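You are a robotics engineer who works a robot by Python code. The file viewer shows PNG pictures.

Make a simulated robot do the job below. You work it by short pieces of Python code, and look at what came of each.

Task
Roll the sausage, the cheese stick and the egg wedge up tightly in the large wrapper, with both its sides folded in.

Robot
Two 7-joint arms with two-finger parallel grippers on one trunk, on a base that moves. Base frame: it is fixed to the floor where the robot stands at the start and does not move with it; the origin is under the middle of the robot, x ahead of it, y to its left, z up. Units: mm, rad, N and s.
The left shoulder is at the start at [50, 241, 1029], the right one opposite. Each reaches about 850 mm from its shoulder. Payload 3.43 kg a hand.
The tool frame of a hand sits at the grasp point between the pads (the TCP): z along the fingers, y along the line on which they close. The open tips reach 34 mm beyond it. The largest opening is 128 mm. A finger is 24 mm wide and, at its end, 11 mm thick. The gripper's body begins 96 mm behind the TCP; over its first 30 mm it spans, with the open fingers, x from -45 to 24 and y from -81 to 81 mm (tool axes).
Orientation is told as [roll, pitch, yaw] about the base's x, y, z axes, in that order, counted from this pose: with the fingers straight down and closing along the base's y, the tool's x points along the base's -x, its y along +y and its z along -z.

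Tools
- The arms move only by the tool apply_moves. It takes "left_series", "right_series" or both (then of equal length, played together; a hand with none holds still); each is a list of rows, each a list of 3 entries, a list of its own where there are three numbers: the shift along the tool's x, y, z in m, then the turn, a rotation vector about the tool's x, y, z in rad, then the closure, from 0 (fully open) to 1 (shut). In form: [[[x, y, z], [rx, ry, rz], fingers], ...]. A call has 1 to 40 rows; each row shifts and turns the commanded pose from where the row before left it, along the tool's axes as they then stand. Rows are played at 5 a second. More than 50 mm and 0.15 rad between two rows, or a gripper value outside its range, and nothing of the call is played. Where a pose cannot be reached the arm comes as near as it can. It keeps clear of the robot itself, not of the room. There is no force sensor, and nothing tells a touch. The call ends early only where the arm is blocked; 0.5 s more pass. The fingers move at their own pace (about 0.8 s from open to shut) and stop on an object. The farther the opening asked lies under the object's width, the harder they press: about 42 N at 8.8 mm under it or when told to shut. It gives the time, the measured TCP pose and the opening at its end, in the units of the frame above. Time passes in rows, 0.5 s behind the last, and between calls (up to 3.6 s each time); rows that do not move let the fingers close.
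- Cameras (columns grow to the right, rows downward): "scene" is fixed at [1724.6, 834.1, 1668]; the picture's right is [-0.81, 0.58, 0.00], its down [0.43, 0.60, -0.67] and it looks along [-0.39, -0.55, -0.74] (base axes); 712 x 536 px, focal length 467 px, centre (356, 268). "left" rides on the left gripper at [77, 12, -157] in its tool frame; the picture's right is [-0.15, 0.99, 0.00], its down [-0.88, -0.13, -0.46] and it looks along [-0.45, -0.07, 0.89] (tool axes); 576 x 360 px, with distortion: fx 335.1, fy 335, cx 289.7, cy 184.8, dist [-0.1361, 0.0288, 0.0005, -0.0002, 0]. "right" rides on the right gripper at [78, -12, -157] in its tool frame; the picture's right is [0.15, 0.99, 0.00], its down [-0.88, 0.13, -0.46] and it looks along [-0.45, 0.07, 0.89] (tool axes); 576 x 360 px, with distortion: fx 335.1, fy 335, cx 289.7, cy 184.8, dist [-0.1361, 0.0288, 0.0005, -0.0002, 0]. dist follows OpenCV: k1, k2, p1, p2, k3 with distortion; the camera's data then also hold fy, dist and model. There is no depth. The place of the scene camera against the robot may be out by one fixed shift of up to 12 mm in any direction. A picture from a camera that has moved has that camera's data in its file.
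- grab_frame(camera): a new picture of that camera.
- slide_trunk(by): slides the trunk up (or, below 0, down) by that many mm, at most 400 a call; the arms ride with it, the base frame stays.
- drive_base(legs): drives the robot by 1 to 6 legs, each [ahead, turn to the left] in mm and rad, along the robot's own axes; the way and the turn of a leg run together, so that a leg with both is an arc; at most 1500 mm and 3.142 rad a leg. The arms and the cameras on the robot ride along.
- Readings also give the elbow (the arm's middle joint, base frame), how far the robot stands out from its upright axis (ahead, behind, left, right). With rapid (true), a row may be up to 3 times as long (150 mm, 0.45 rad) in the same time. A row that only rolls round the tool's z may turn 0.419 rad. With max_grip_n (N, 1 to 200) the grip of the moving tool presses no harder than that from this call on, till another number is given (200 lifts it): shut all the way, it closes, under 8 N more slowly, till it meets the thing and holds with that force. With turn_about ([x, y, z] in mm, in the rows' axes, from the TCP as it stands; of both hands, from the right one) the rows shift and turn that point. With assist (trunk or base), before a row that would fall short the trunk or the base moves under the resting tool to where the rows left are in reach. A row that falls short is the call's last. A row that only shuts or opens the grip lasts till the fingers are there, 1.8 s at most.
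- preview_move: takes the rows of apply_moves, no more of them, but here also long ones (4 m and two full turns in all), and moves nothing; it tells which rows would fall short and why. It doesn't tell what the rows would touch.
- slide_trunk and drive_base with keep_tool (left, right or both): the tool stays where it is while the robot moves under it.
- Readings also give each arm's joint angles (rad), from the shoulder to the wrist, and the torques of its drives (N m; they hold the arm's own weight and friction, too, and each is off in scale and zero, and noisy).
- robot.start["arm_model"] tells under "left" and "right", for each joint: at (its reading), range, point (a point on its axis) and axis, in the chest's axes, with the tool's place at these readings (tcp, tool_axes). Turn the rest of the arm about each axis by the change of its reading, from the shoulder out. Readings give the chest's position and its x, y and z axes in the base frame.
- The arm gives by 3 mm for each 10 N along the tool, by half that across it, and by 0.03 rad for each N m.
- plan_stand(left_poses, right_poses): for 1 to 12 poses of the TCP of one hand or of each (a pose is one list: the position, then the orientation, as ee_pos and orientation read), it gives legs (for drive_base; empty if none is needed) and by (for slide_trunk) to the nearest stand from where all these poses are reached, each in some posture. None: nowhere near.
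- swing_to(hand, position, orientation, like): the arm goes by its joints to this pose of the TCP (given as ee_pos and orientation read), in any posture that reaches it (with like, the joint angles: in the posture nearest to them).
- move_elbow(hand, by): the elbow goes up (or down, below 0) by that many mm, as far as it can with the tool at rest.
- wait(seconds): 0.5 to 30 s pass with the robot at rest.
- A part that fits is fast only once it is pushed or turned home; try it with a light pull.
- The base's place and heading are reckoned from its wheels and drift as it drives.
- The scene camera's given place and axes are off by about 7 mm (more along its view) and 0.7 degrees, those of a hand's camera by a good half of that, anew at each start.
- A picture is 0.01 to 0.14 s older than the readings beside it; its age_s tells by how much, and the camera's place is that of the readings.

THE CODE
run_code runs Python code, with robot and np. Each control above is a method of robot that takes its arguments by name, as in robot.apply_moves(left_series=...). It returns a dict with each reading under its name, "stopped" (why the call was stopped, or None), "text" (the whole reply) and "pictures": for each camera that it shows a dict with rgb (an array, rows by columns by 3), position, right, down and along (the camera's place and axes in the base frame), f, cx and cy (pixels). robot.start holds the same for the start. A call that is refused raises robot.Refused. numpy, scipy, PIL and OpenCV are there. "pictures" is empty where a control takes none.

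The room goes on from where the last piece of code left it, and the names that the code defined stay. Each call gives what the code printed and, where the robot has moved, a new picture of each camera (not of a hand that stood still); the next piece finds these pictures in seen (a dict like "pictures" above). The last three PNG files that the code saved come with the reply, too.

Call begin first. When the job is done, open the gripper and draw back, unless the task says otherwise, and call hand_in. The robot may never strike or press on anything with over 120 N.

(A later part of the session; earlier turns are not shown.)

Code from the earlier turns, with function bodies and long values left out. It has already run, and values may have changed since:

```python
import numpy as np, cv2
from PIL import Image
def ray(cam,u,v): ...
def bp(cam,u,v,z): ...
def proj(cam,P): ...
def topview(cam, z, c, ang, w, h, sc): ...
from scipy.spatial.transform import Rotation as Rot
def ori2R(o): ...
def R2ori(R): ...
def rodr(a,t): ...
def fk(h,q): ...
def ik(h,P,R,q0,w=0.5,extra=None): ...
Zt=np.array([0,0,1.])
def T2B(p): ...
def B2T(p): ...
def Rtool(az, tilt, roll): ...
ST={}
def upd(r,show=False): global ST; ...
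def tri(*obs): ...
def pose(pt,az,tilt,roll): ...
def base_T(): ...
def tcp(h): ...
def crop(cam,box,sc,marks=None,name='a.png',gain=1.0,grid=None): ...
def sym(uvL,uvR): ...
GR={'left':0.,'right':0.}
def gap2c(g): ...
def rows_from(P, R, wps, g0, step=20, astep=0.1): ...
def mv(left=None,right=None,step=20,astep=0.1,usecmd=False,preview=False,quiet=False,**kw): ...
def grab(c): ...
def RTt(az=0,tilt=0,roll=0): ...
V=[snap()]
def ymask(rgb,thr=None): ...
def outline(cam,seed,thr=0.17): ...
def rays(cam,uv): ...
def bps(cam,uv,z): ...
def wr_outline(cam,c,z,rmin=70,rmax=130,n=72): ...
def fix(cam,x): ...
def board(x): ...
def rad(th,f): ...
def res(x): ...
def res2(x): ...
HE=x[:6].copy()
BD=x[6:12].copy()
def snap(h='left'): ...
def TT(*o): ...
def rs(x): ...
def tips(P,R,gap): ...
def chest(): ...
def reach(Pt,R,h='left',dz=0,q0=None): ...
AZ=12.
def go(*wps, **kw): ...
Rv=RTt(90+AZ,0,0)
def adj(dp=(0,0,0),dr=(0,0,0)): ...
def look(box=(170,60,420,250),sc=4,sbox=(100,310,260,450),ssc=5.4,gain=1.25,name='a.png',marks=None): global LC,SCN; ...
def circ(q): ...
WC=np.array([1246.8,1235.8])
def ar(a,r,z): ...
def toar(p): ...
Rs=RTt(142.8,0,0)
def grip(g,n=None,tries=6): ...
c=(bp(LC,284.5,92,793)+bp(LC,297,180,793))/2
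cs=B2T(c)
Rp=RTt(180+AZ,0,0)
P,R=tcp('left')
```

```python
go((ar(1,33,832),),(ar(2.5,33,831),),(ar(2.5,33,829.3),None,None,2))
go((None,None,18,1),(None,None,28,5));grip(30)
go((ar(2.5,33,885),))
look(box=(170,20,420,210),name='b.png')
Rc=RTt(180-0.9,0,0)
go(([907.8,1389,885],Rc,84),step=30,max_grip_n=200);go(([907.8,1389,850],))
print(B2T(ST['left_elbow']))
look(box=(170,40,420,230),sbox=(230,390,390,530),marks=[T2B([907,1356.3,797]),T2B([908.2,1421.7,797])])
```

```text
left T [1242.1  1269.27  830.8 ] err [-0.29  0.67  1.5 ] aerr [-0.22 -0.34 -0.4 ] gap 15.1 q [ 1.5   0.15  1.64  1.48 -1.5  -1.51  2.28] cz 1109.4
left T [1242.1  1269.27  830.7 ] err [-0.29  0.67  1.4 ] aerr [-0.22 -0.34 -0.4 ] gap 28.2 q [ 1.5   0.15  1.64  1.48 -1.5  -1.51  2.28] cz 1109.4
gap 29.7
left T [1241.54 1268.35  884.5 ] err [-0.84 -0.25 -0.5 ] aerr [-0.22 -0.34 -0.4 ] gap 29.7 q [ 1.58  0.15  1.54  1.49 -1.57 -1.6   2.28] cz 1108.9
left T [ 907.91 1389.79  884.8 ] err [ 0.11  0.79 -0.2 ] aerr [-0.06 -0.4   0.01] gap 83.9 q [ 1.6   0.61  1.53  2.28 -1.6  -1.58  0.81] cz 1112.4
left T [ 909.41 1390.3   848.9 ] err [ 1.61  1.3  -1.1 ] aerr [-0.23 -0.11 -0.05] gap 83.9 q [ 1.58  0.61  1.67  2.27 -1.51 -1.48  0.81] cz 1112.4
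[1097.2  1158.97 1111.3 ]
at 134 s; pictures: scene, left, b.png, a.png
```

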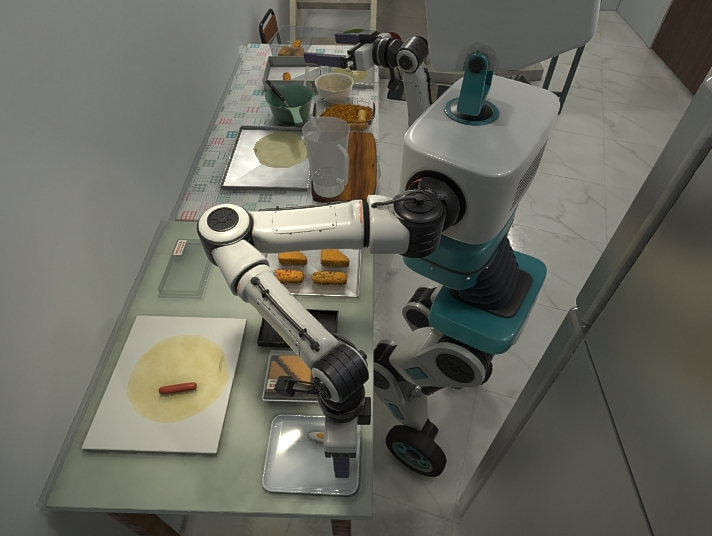

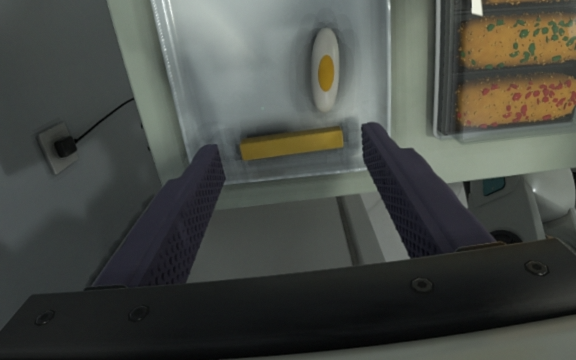

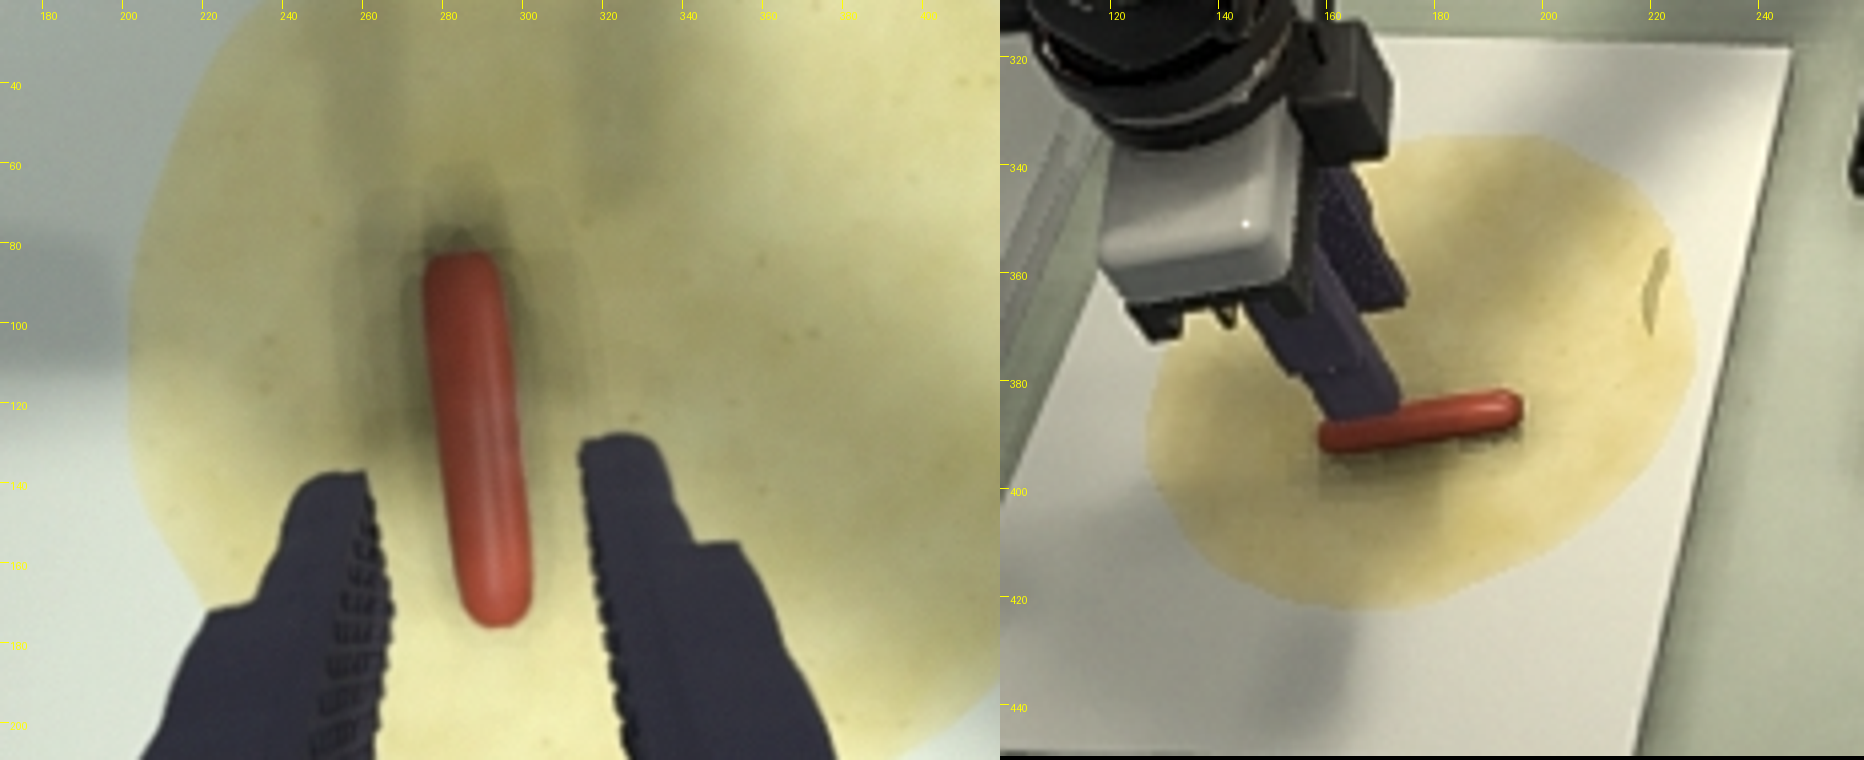

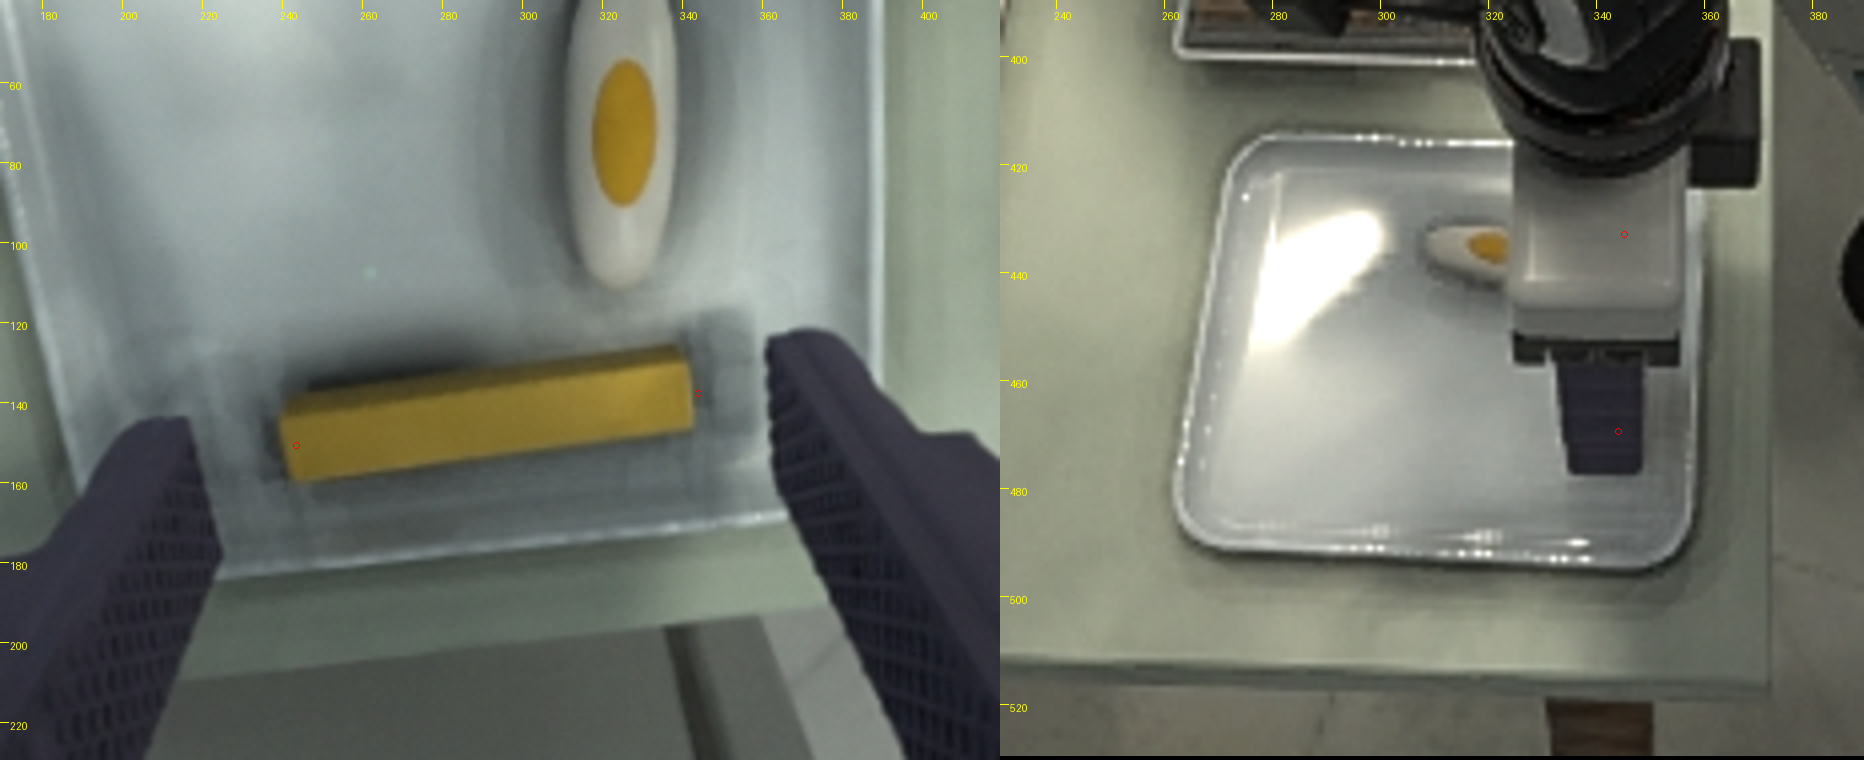

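```python
e1=B2T(bp(LC,241,152,797.5));e2=B2T(bp(LC,342,138,797.5));print(e1,e2)
cc=(e1+e2)/2
go(([cc[0]+5,cc[1],835],),([cc[0]+5,cc[1],823],None,None,3))
grip(0,8)
go(([cc[0]+5,cc[1],885],))
look(box=(170,40,420,230),sbox=(230,390,390,530),name='b.png')
go((ar(0,8,885),Rv),step=25,astep=0.12);go((ar(0,8,838),))
look(box=(170,40,420,230))
```

```text
[ 907.82 1423.44  797.5 ] [ 907.23 1357.68  797.5 ]
left T [ 912.16 1391.14  822.  ] err [-0.36  0.58 -1.  ] aerr [-0.12 -0.11  0.01] gap 83.9 q [ 1.57  0.62  1.77  2.25 -1.44 -1.42  0.82] cz 1112.4
gap 67.2
left T [ 913.64 1392.01  885.6 ] err [1.12 1.45 0.6 ] aerr [-0.12 -0.11  0.01] gap 67.2 q [ 1.61  0.6   1.54  2.27 -1.6  -1.56  0.83] cz 1112.4
left T [1245.22 1243.15  884.4 ] err [ 0.09 -0.48 -0.6 ] aerr [ 0.06 -0.28 -0.41] gap 67.2 q [ 1.58  0.09  1.56  1.51 -1.58 -1.58  0.75] cz 1112.3
left T [1245.18 1243.37  838.8 ] err [ 0.05 -0.26  0.8 ] aerr [ 0.06 -0.28 -0.3 ] gap 67.2 q [ 1.5   0.09  1.62  1.5  -1.5  -1.51  0.76] cz 1112.3
at 145 s; pictures: scene, left, b.png, a.png
```

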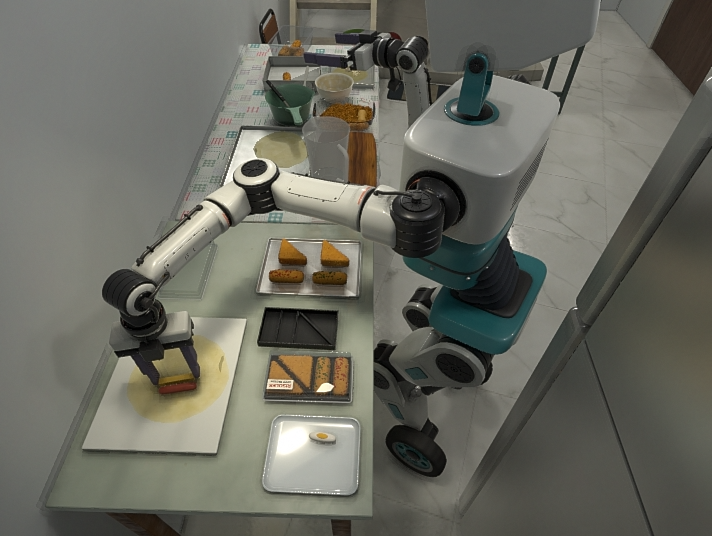

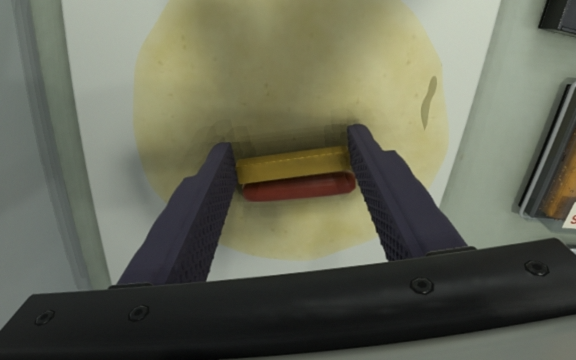

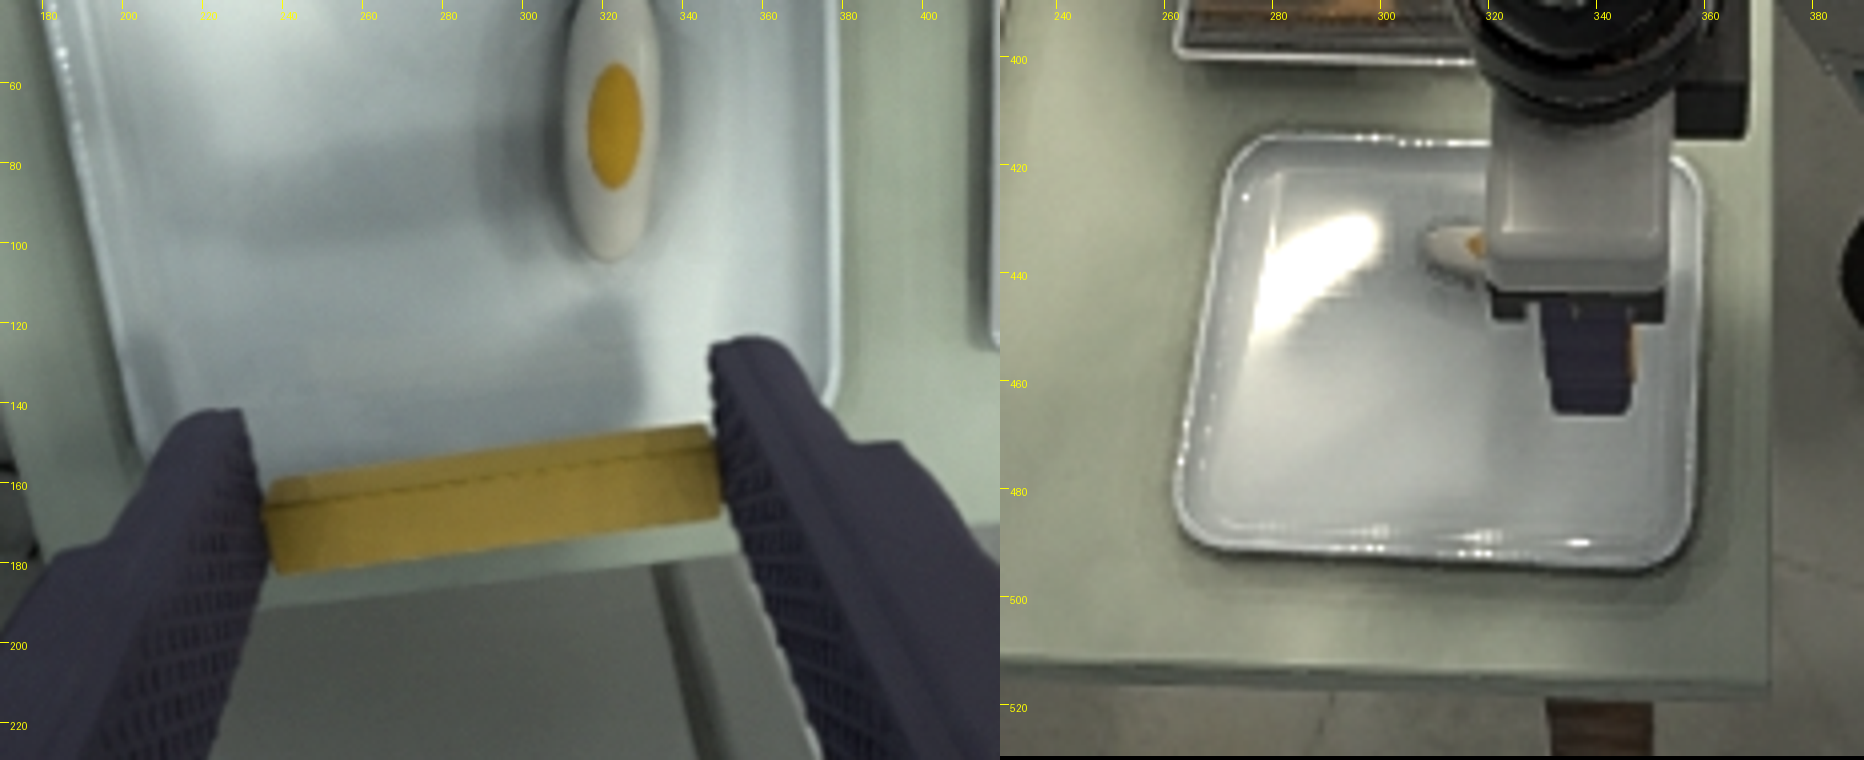

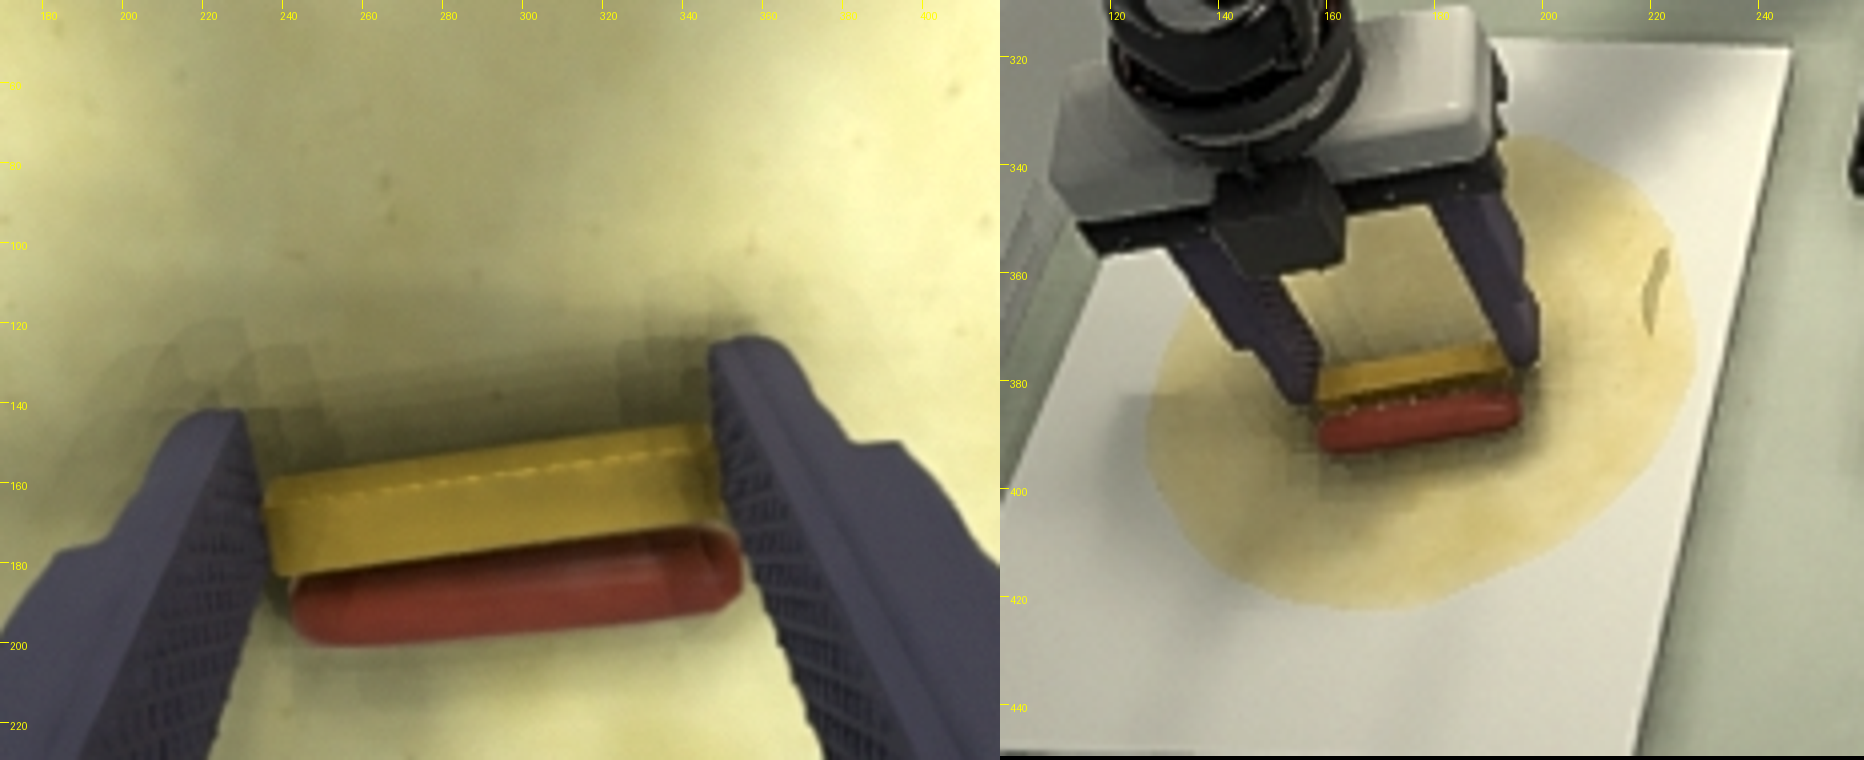

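```python
def AR(cam,u,v,z): return toar(B2T(bp(cam,u,v,z)))
zt=tcp('left')[0][2]-822+797.5
print('cheese top',[AR(LC,*uv,zt) for uv in((238,183),(349,168),(235,165),(347,150.5))])
print('saus back edge',[AR(LC,*uv,805) for uv in((260,200.5),(340,193))],'ends',[AR(LC,*uv,802.5) for uv in((242.5,191),(355.5,181))])
go((ar(-0.5,9,832),),(ar(-0.8,13,831.5),None,None,3),(ar(-0.8,13,830),None,None,2))
look(box=(170,40,420,230))
```

```text
cheese top [array([ 33.91,  18.07, 814.3 ]), array([-31.21,  17.73, 814.3 ]), array([ 33.13,   6.5 , 814.3 ]), array([-30.84,   6.81, 814.3 ])]
saus back edge [array([ 25.08,  36.73, 805.  ]), array([-25.56,  38.58, 805.  ])] ends [array([ 35.29,  29.71, 802.5 ]), array([-36.08,  32.86, 802.5 ])]
left T [1243.64 1248.22  832.7 ] err [ 0.32 -0.13  2.7 ] aerr [ 0.06 -0.28 -0.36] gap 67.2 q [ 1.49  0.1   1.65  1.5  -1.49 -1.49  0.74] cz 1117.2
at 146 s; pictures: scene, left, a.png
```

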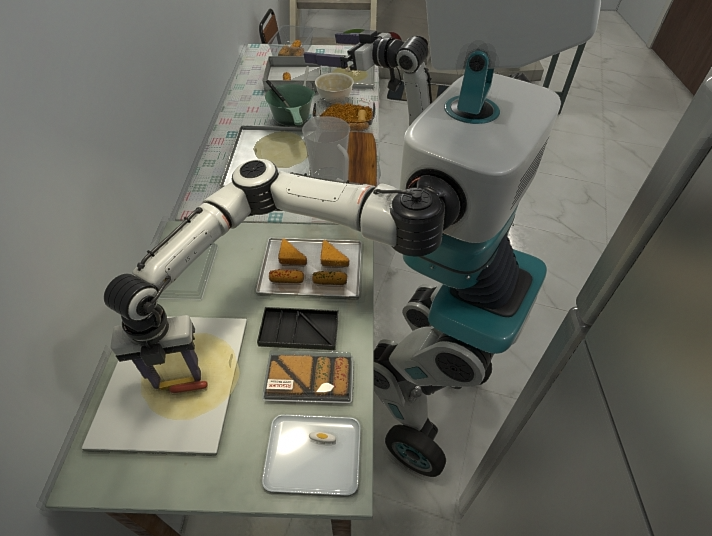

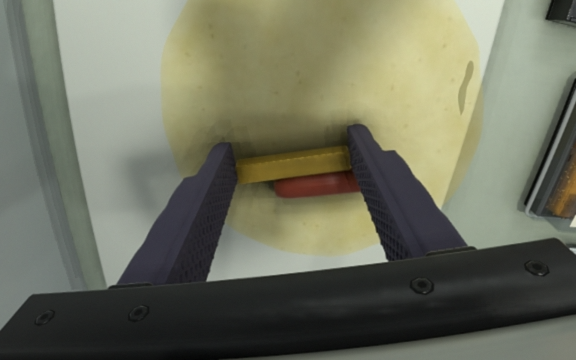

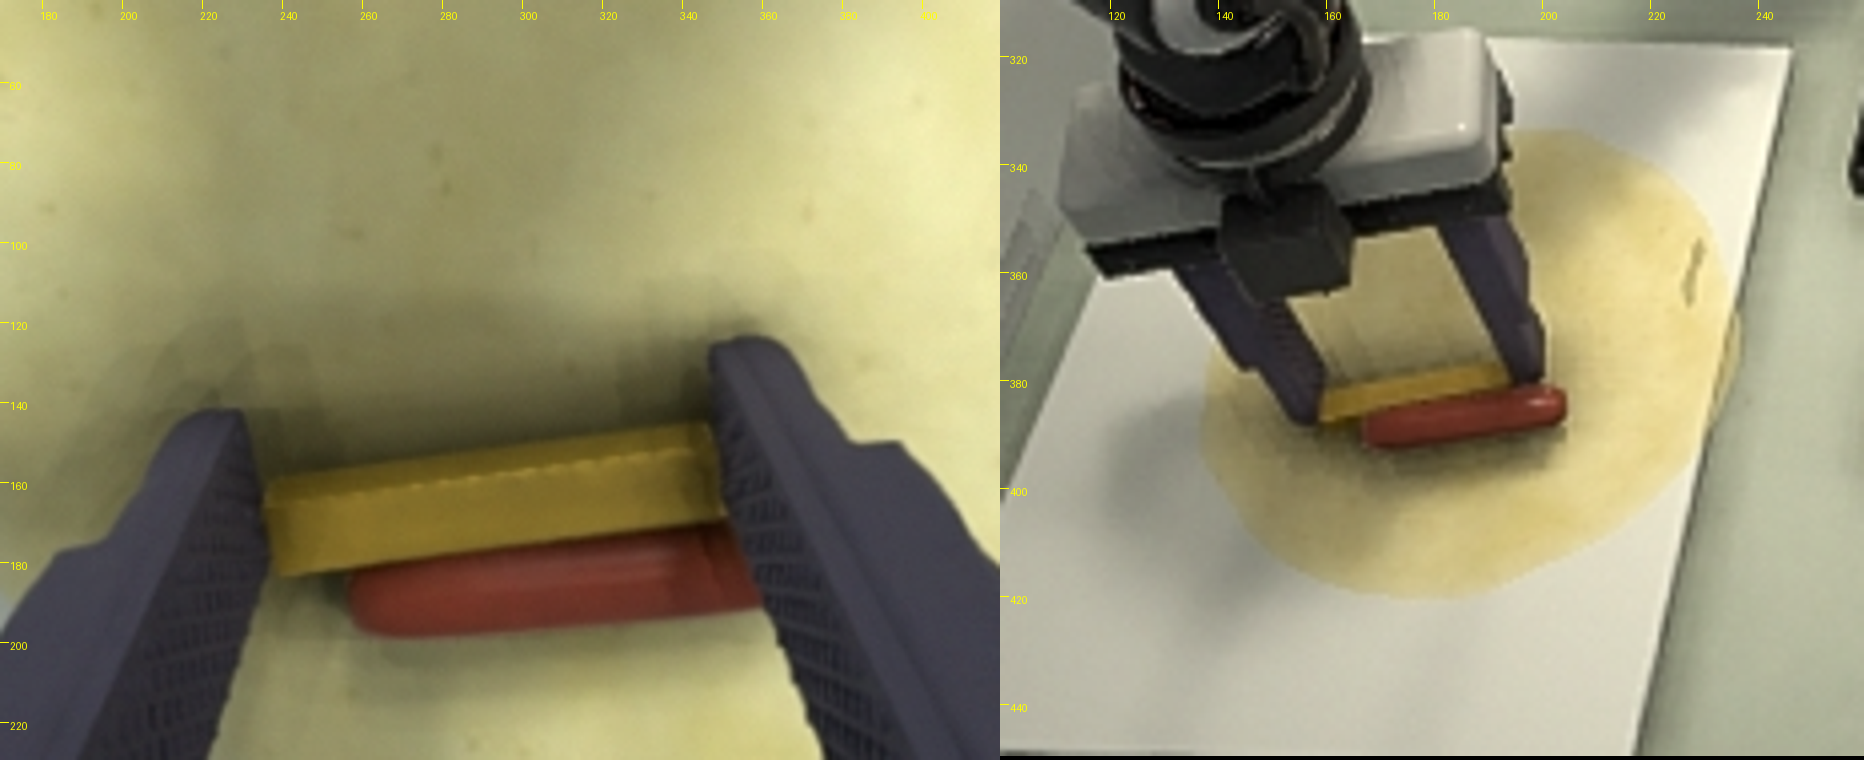

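```python
print(ST['robot x, y, heading'],base_T(),B2T(ST['chest position']),ST['chest axes'],ST['left_joint torques'])
print(B2T(tcp('right')[0]))
r=go((ar(-0.8,10,850),None,None,4));print(r['text'])
look(box=(100,0,500,280),sc=2.6,marks=list(board(BD).values()))
```

```text
[1062.9, 382.6, -1.224] [615.56 947.22 -32.95] [ 613.31  949.53 1117.2 ] [[0.3423, -0.9396, 0.0001], [0.9396, 0.3423, 0.0001], [-0.0001, 0.0, 1.0]] [10.92, -0.38, -5.49, 0.88, 0.01, -0.04, -0.12]
[ 948.31  473.02 1123.8 ]
left T [1243.74 1244.28  851.2 ] err [-0.2  -1.14  1.2 ] aerr [ 0.06 -0.28 -0.3 ] gap 67.2 q [ 1.53  0.09  1.6   1.51 -1.53 -1.54  0.75] cz 1108.9
t: 151.1
left_ee_pos: [1742.9, 239.6, 851.2]
left_orientation: [-0.005, 0.0, 1.126]
left_finger_gap: 67.2
left_joint angles: [1.534, 0.086, 1.604, 1.51, -1.532, -1.536, 0.749]
left_joint torques: [12.51, -0.01, -6.48, -0.07, -0.02, 0.02, -0.07]
left_elbow: [1456.5, 146.1, 1096.0]
right_ee_pos: [1041.5, -196.3, 1123.8]
right_orientation: [-0.001, -1.398, -1.226]
right_finger_gap: 127.7
right_joint angles: [0.641, 0.115, -0.148, 2.381, -0.024, -1.616, 0.185]
right_joint torques: [7.23, 0.69, 1.44, 2.9, -0.2, 1.4, 0.04]
right_elbow: [889.5, 58.3, 872.5]
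left joints allow a turn about the tool's z of: [3.665, -2.094]
trunk travel left (down, up): [-280.0, 121.0]
robot x, y, heading: [1062.9, 382.6, -1.224]
stands out: [576.0, 280.0, 651.0, 325.0]
chest position: [1063.2, 384.4, 1108.9]
chest axes: [[0.3423, -0.9396, 0.0], [0.9396, 0.3423, 0.0], [0.0, 0.0, 1.0]]
at 151 s; pictures: scene, left, a.png
```

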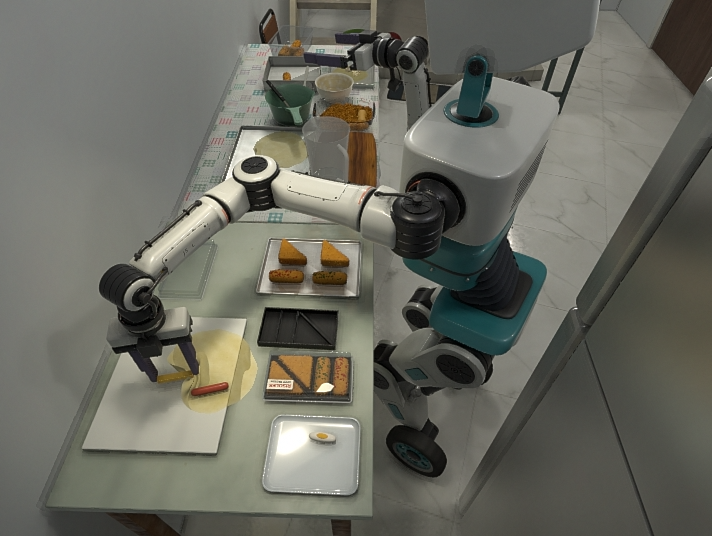

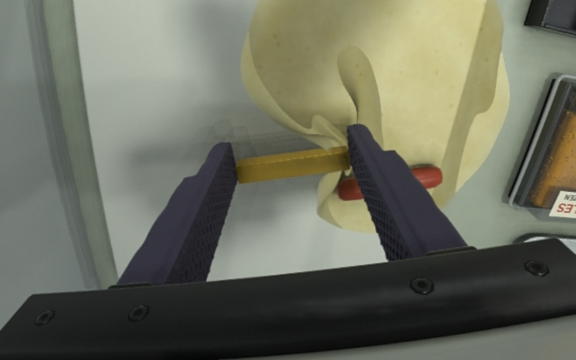

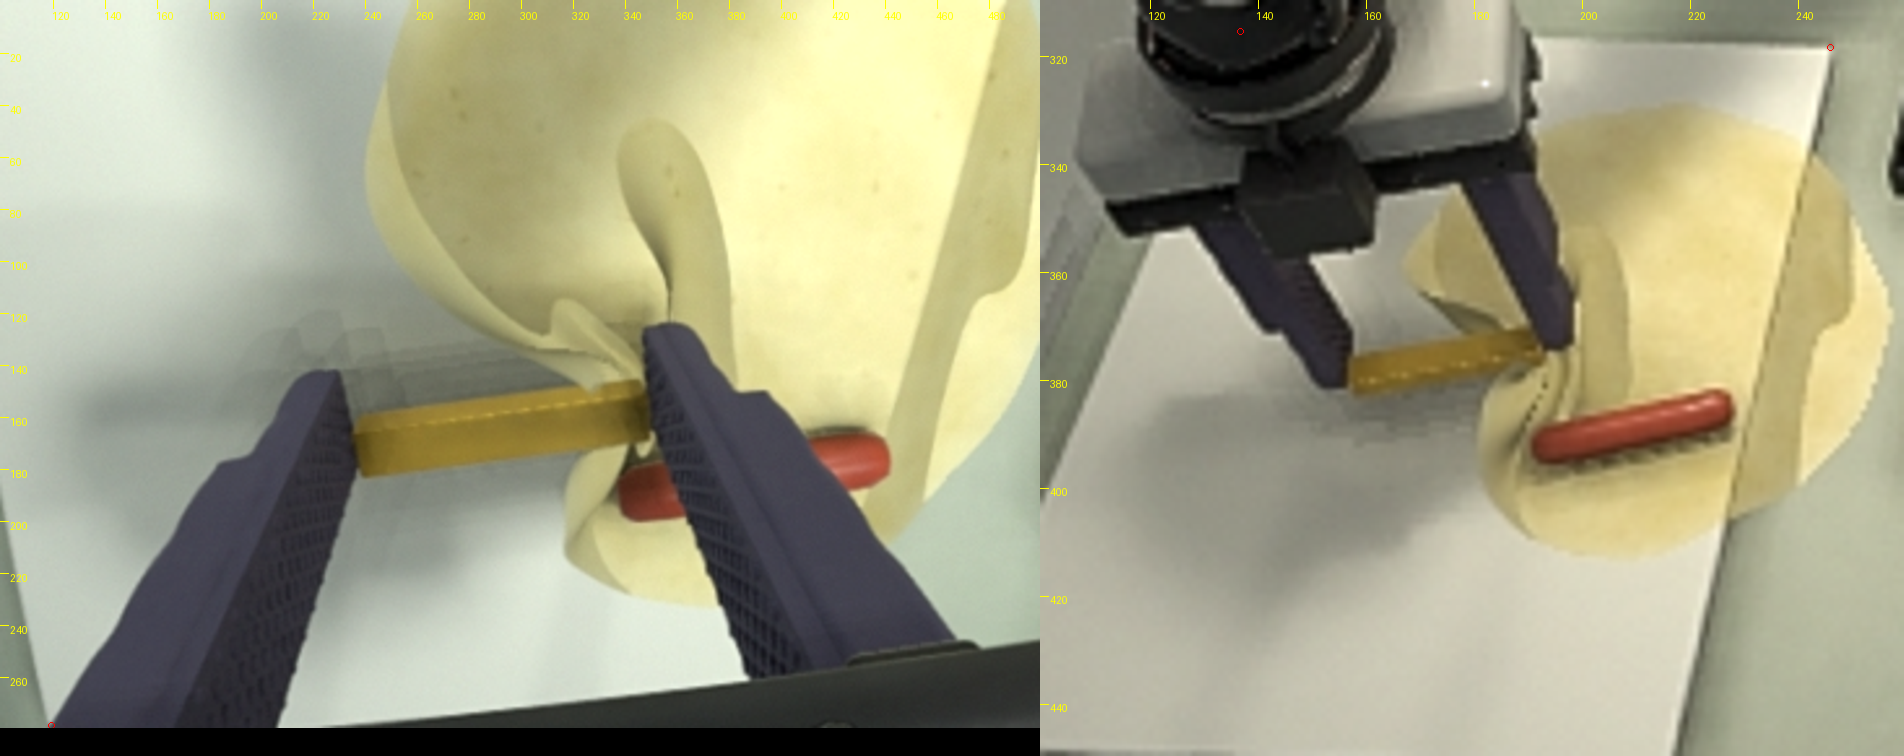

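```python
look(box=(240,20,460,240),sc=4,sbox=(150,320,270,425),ssc=8,name='b.png')
upd(robot.wait(seconds=0.5))
look(box=(240,20,460,240),sc=4,sbox=(150,320,270,425),ssc=8)
```

```text
at 152 s; pictures: scene, b.png, a.png
```

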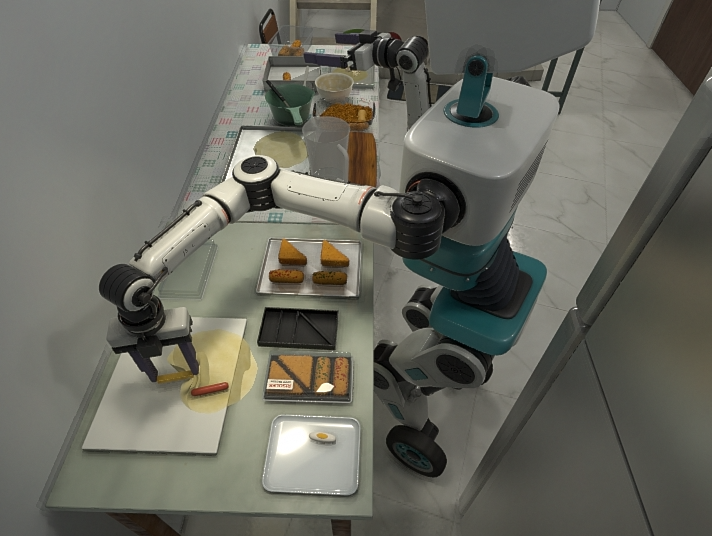

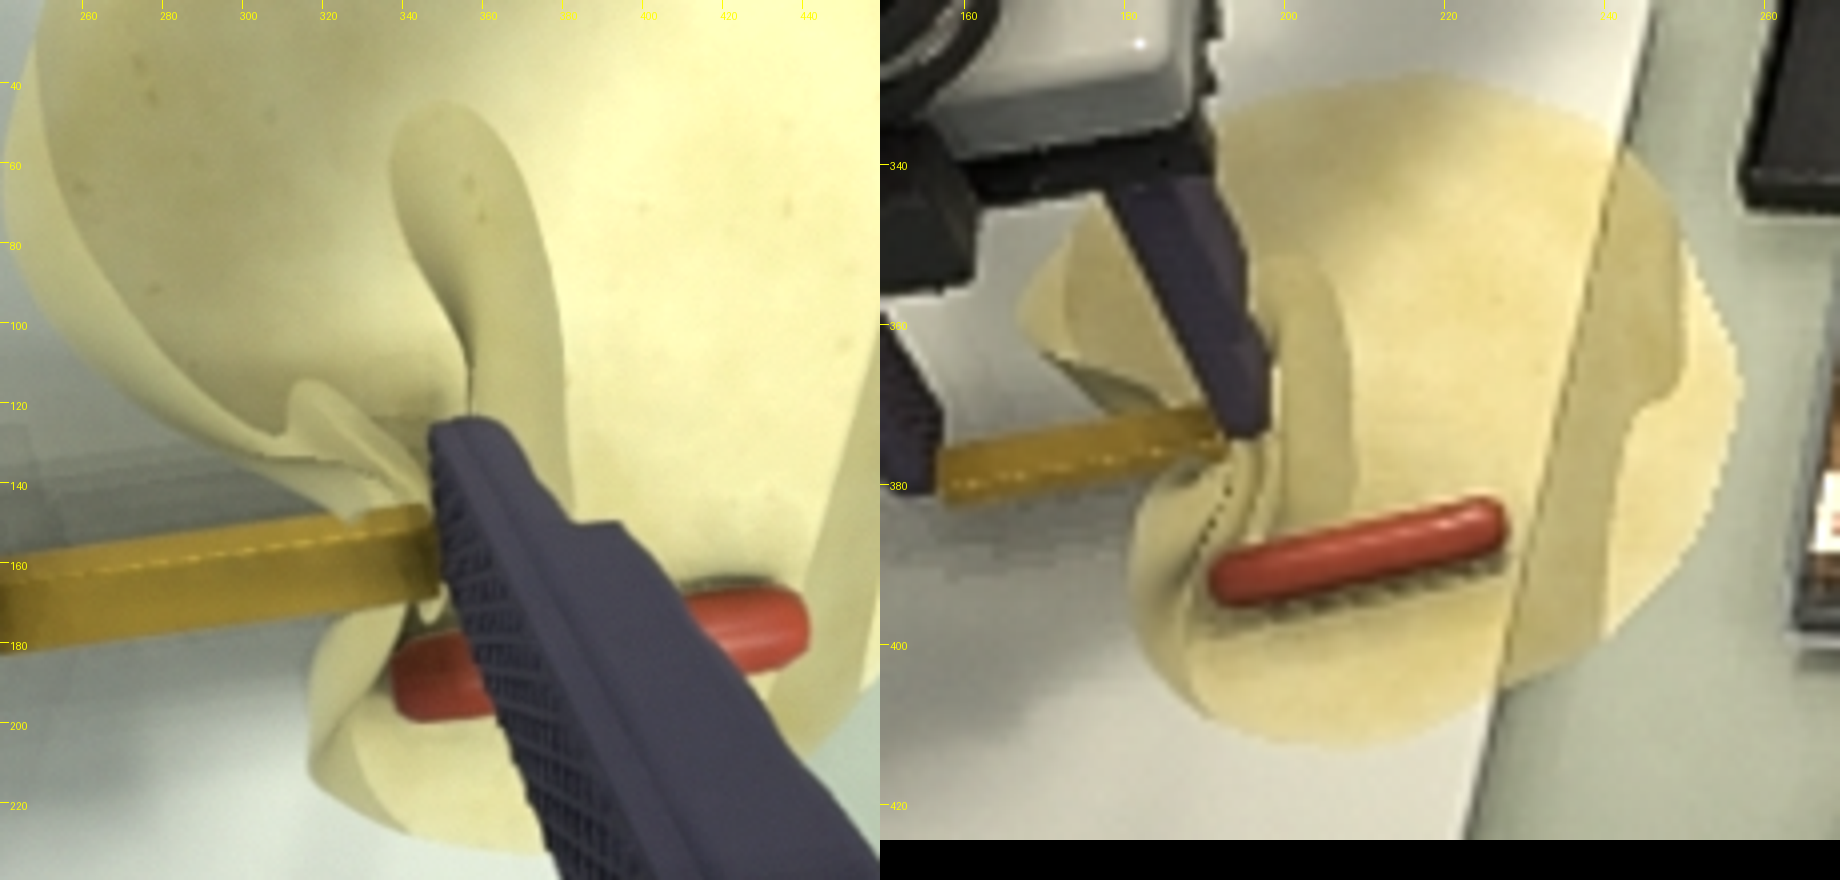

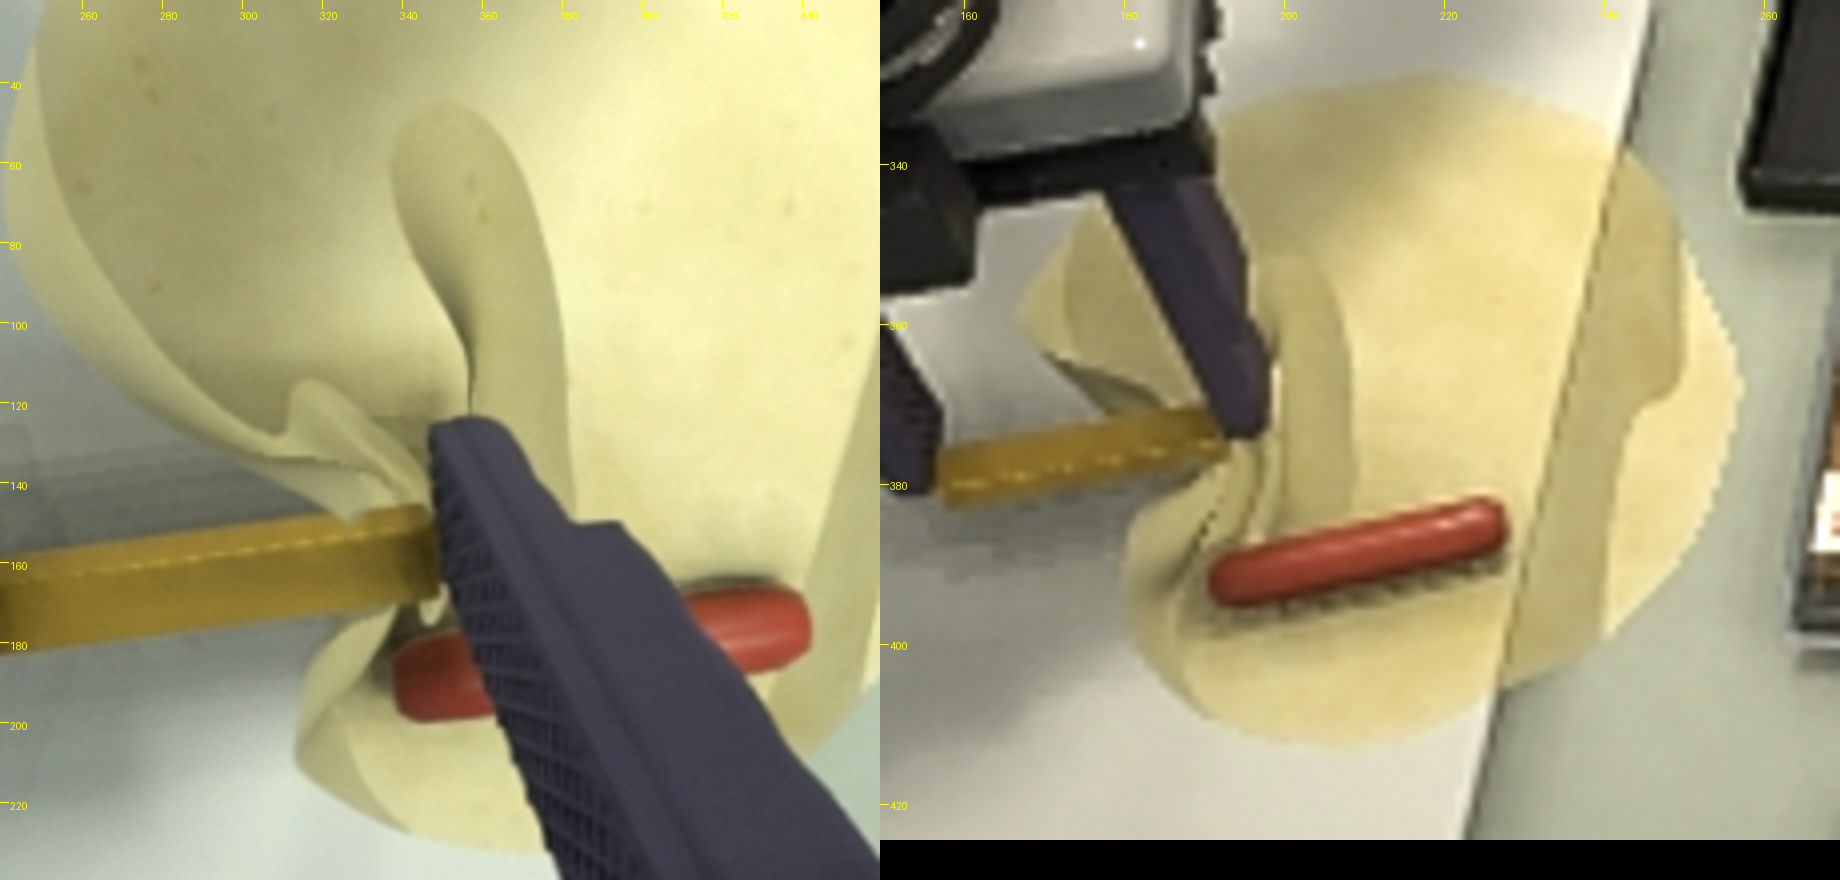

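```python
go((ar(30,10,849),None,None,8))
look(box=(180,0,480,260),sc=3.2,sbox=(110,315,270,435),ssc=6)
```

```text
left T [1272.98 1251.4   849.7 ] err [-1.09 -0.42  0.7 ] aerr [ 0.05 -0.22 -0.3 ] gap 67.2 q [ 1.53  0.16  1.6   1.35 -1.53 -1.54  0.83] cz 1108.9
at 154 s; pictures: scene, left, a.png
```

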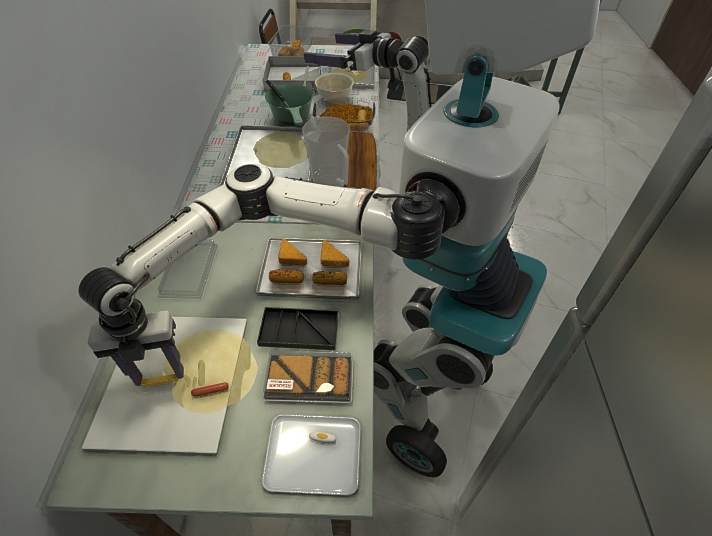

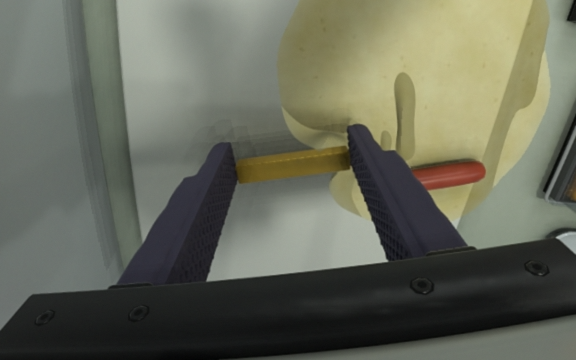

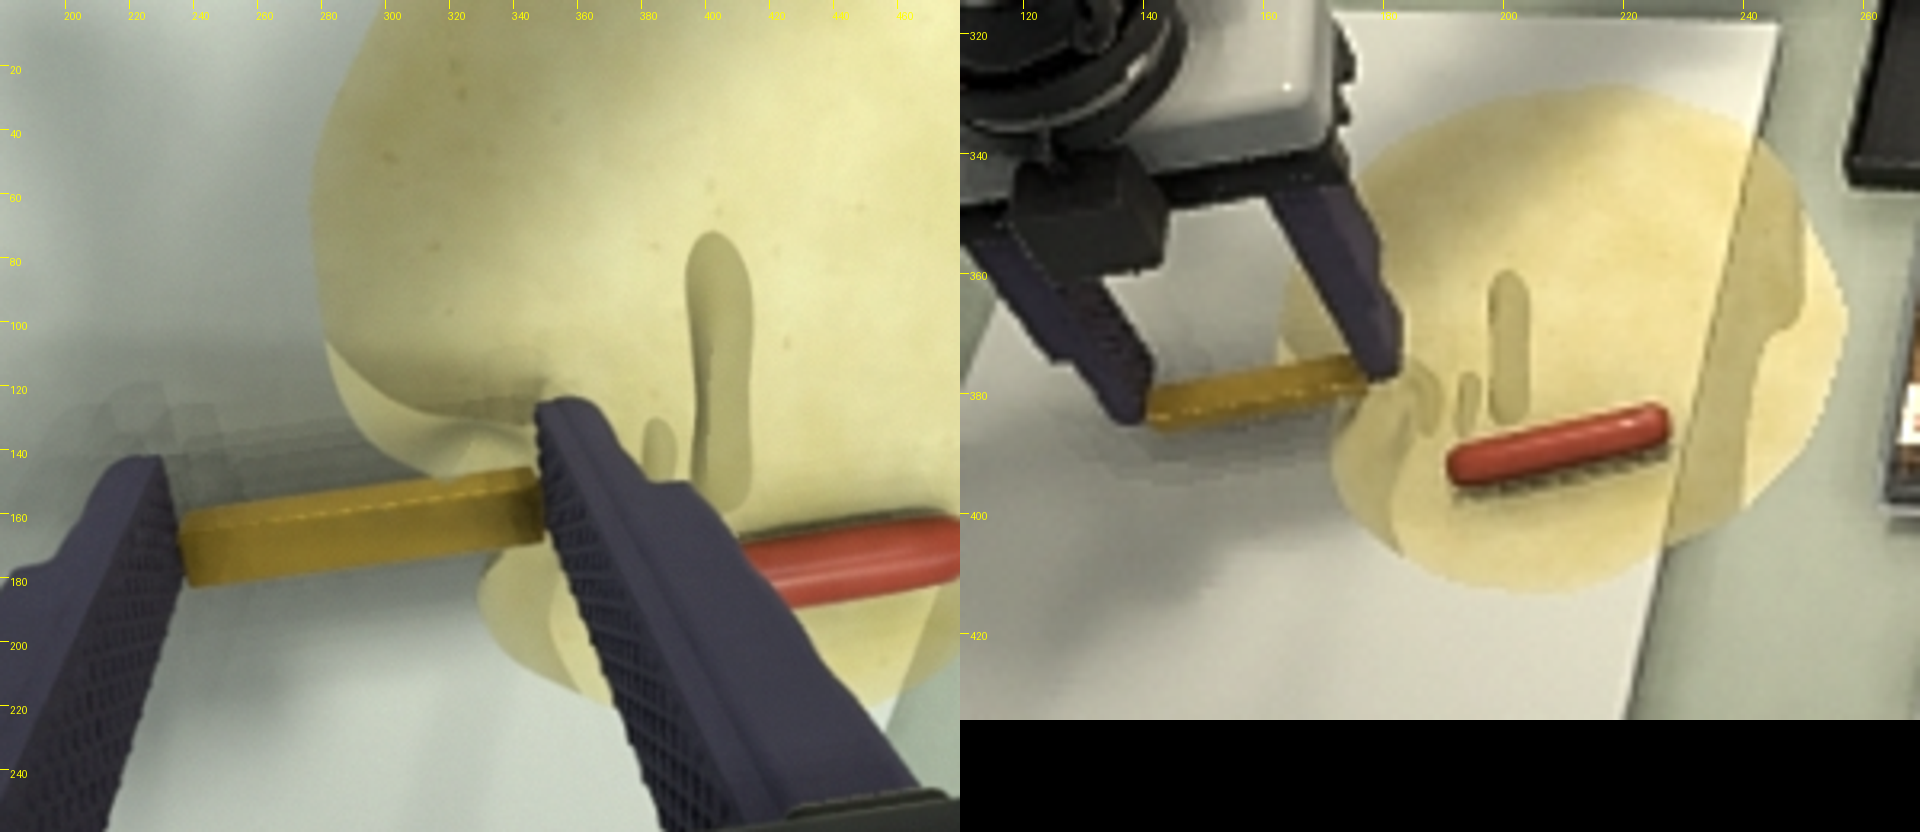

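```python
I=[]
for c in (LC,fix(V[5],HE),fix(V[7],HE)):
    M=[T2B([u,v,782]) for u in (1400,1420,1440,1460) for v in (1150,1200,1250,1300)]
    I.append(np.array(crop(c,(20,0,220,260),3,M,name=None,gain=1.5,grid=20)))
Image.fromarray(np.hstack(I)).save('a.png')
print([B2T(c['position']) for c in (LC,V[5],V[7])])
```

```text
[array([1279.02, 1178.37, 1001.56]), array([1244.66, 1138.66, 1116.  ]), array([1240.56, 1236.72, 1102.3 ])]
at 154 s; pictures: a.png
```

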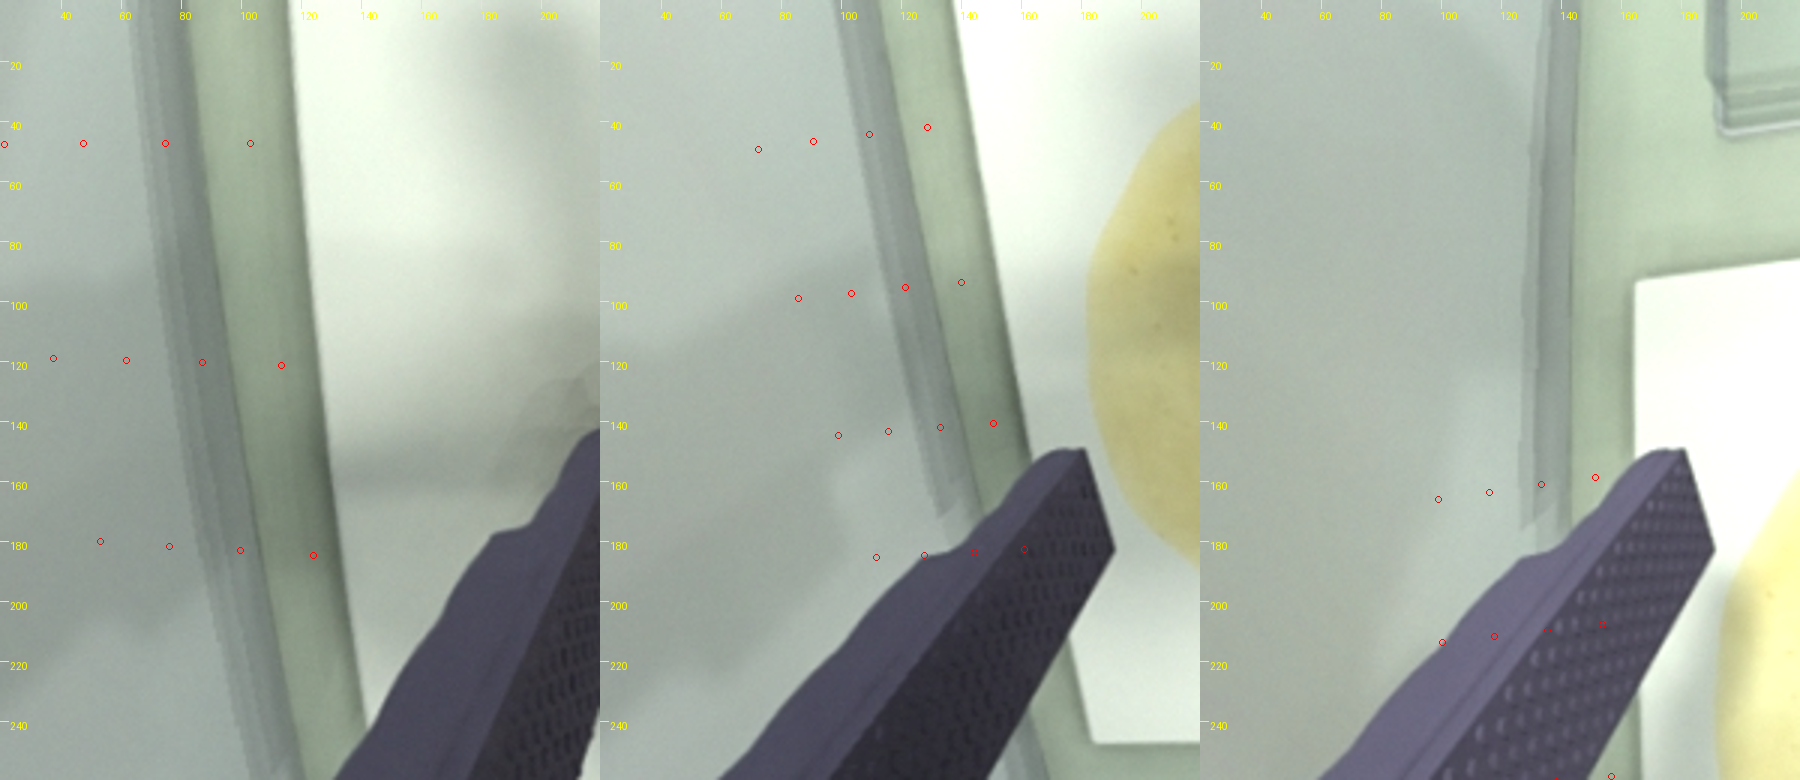

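```python
def Rar(yaw=90,lean_a=0,lean_r=0):
    # yaw: tool azimuth relative to a; lean_a>0: fingers point toward +a; lean_r>0: fingers point toward +r
    A=T2B([np.cos(np.radians(AZ)),np.sin(np.radians(AZ)),0]);Rr_=np.cross(Zt,A)
    return Rot.from_rotvec(A*np.radians(lean_r)).as_matrix()@Rot.from_rotvec(-Rr_*np.radians(lean_a)).as_matrix()@RTt(AZ+yaw,0,0)
print(B2T(Rar(90,15,0)[:,2]),B2T(Rar(90,0,15)[:,2]))
go((ar(60,12,852),Rar(90,12),None,10))
look(box=(180,0,520,260),sc=3,sbox=(110,315,270,435),ssc=5.6)
```

```text
[ 0.25  0.05 -0.97] [-0.05  0.25 -0.97]
left T [1301.92 1258.92  853.4 ] err [-1.08 -1.09  1.4 ] aerr [-0.01  0.02 -0.19] gap 67.2 q [ 1.52  0.12  1.61  1.44 -1.38 -1.39  0.77] cz 1108.9
at 156 s; pictures: scene, left, a.png
```

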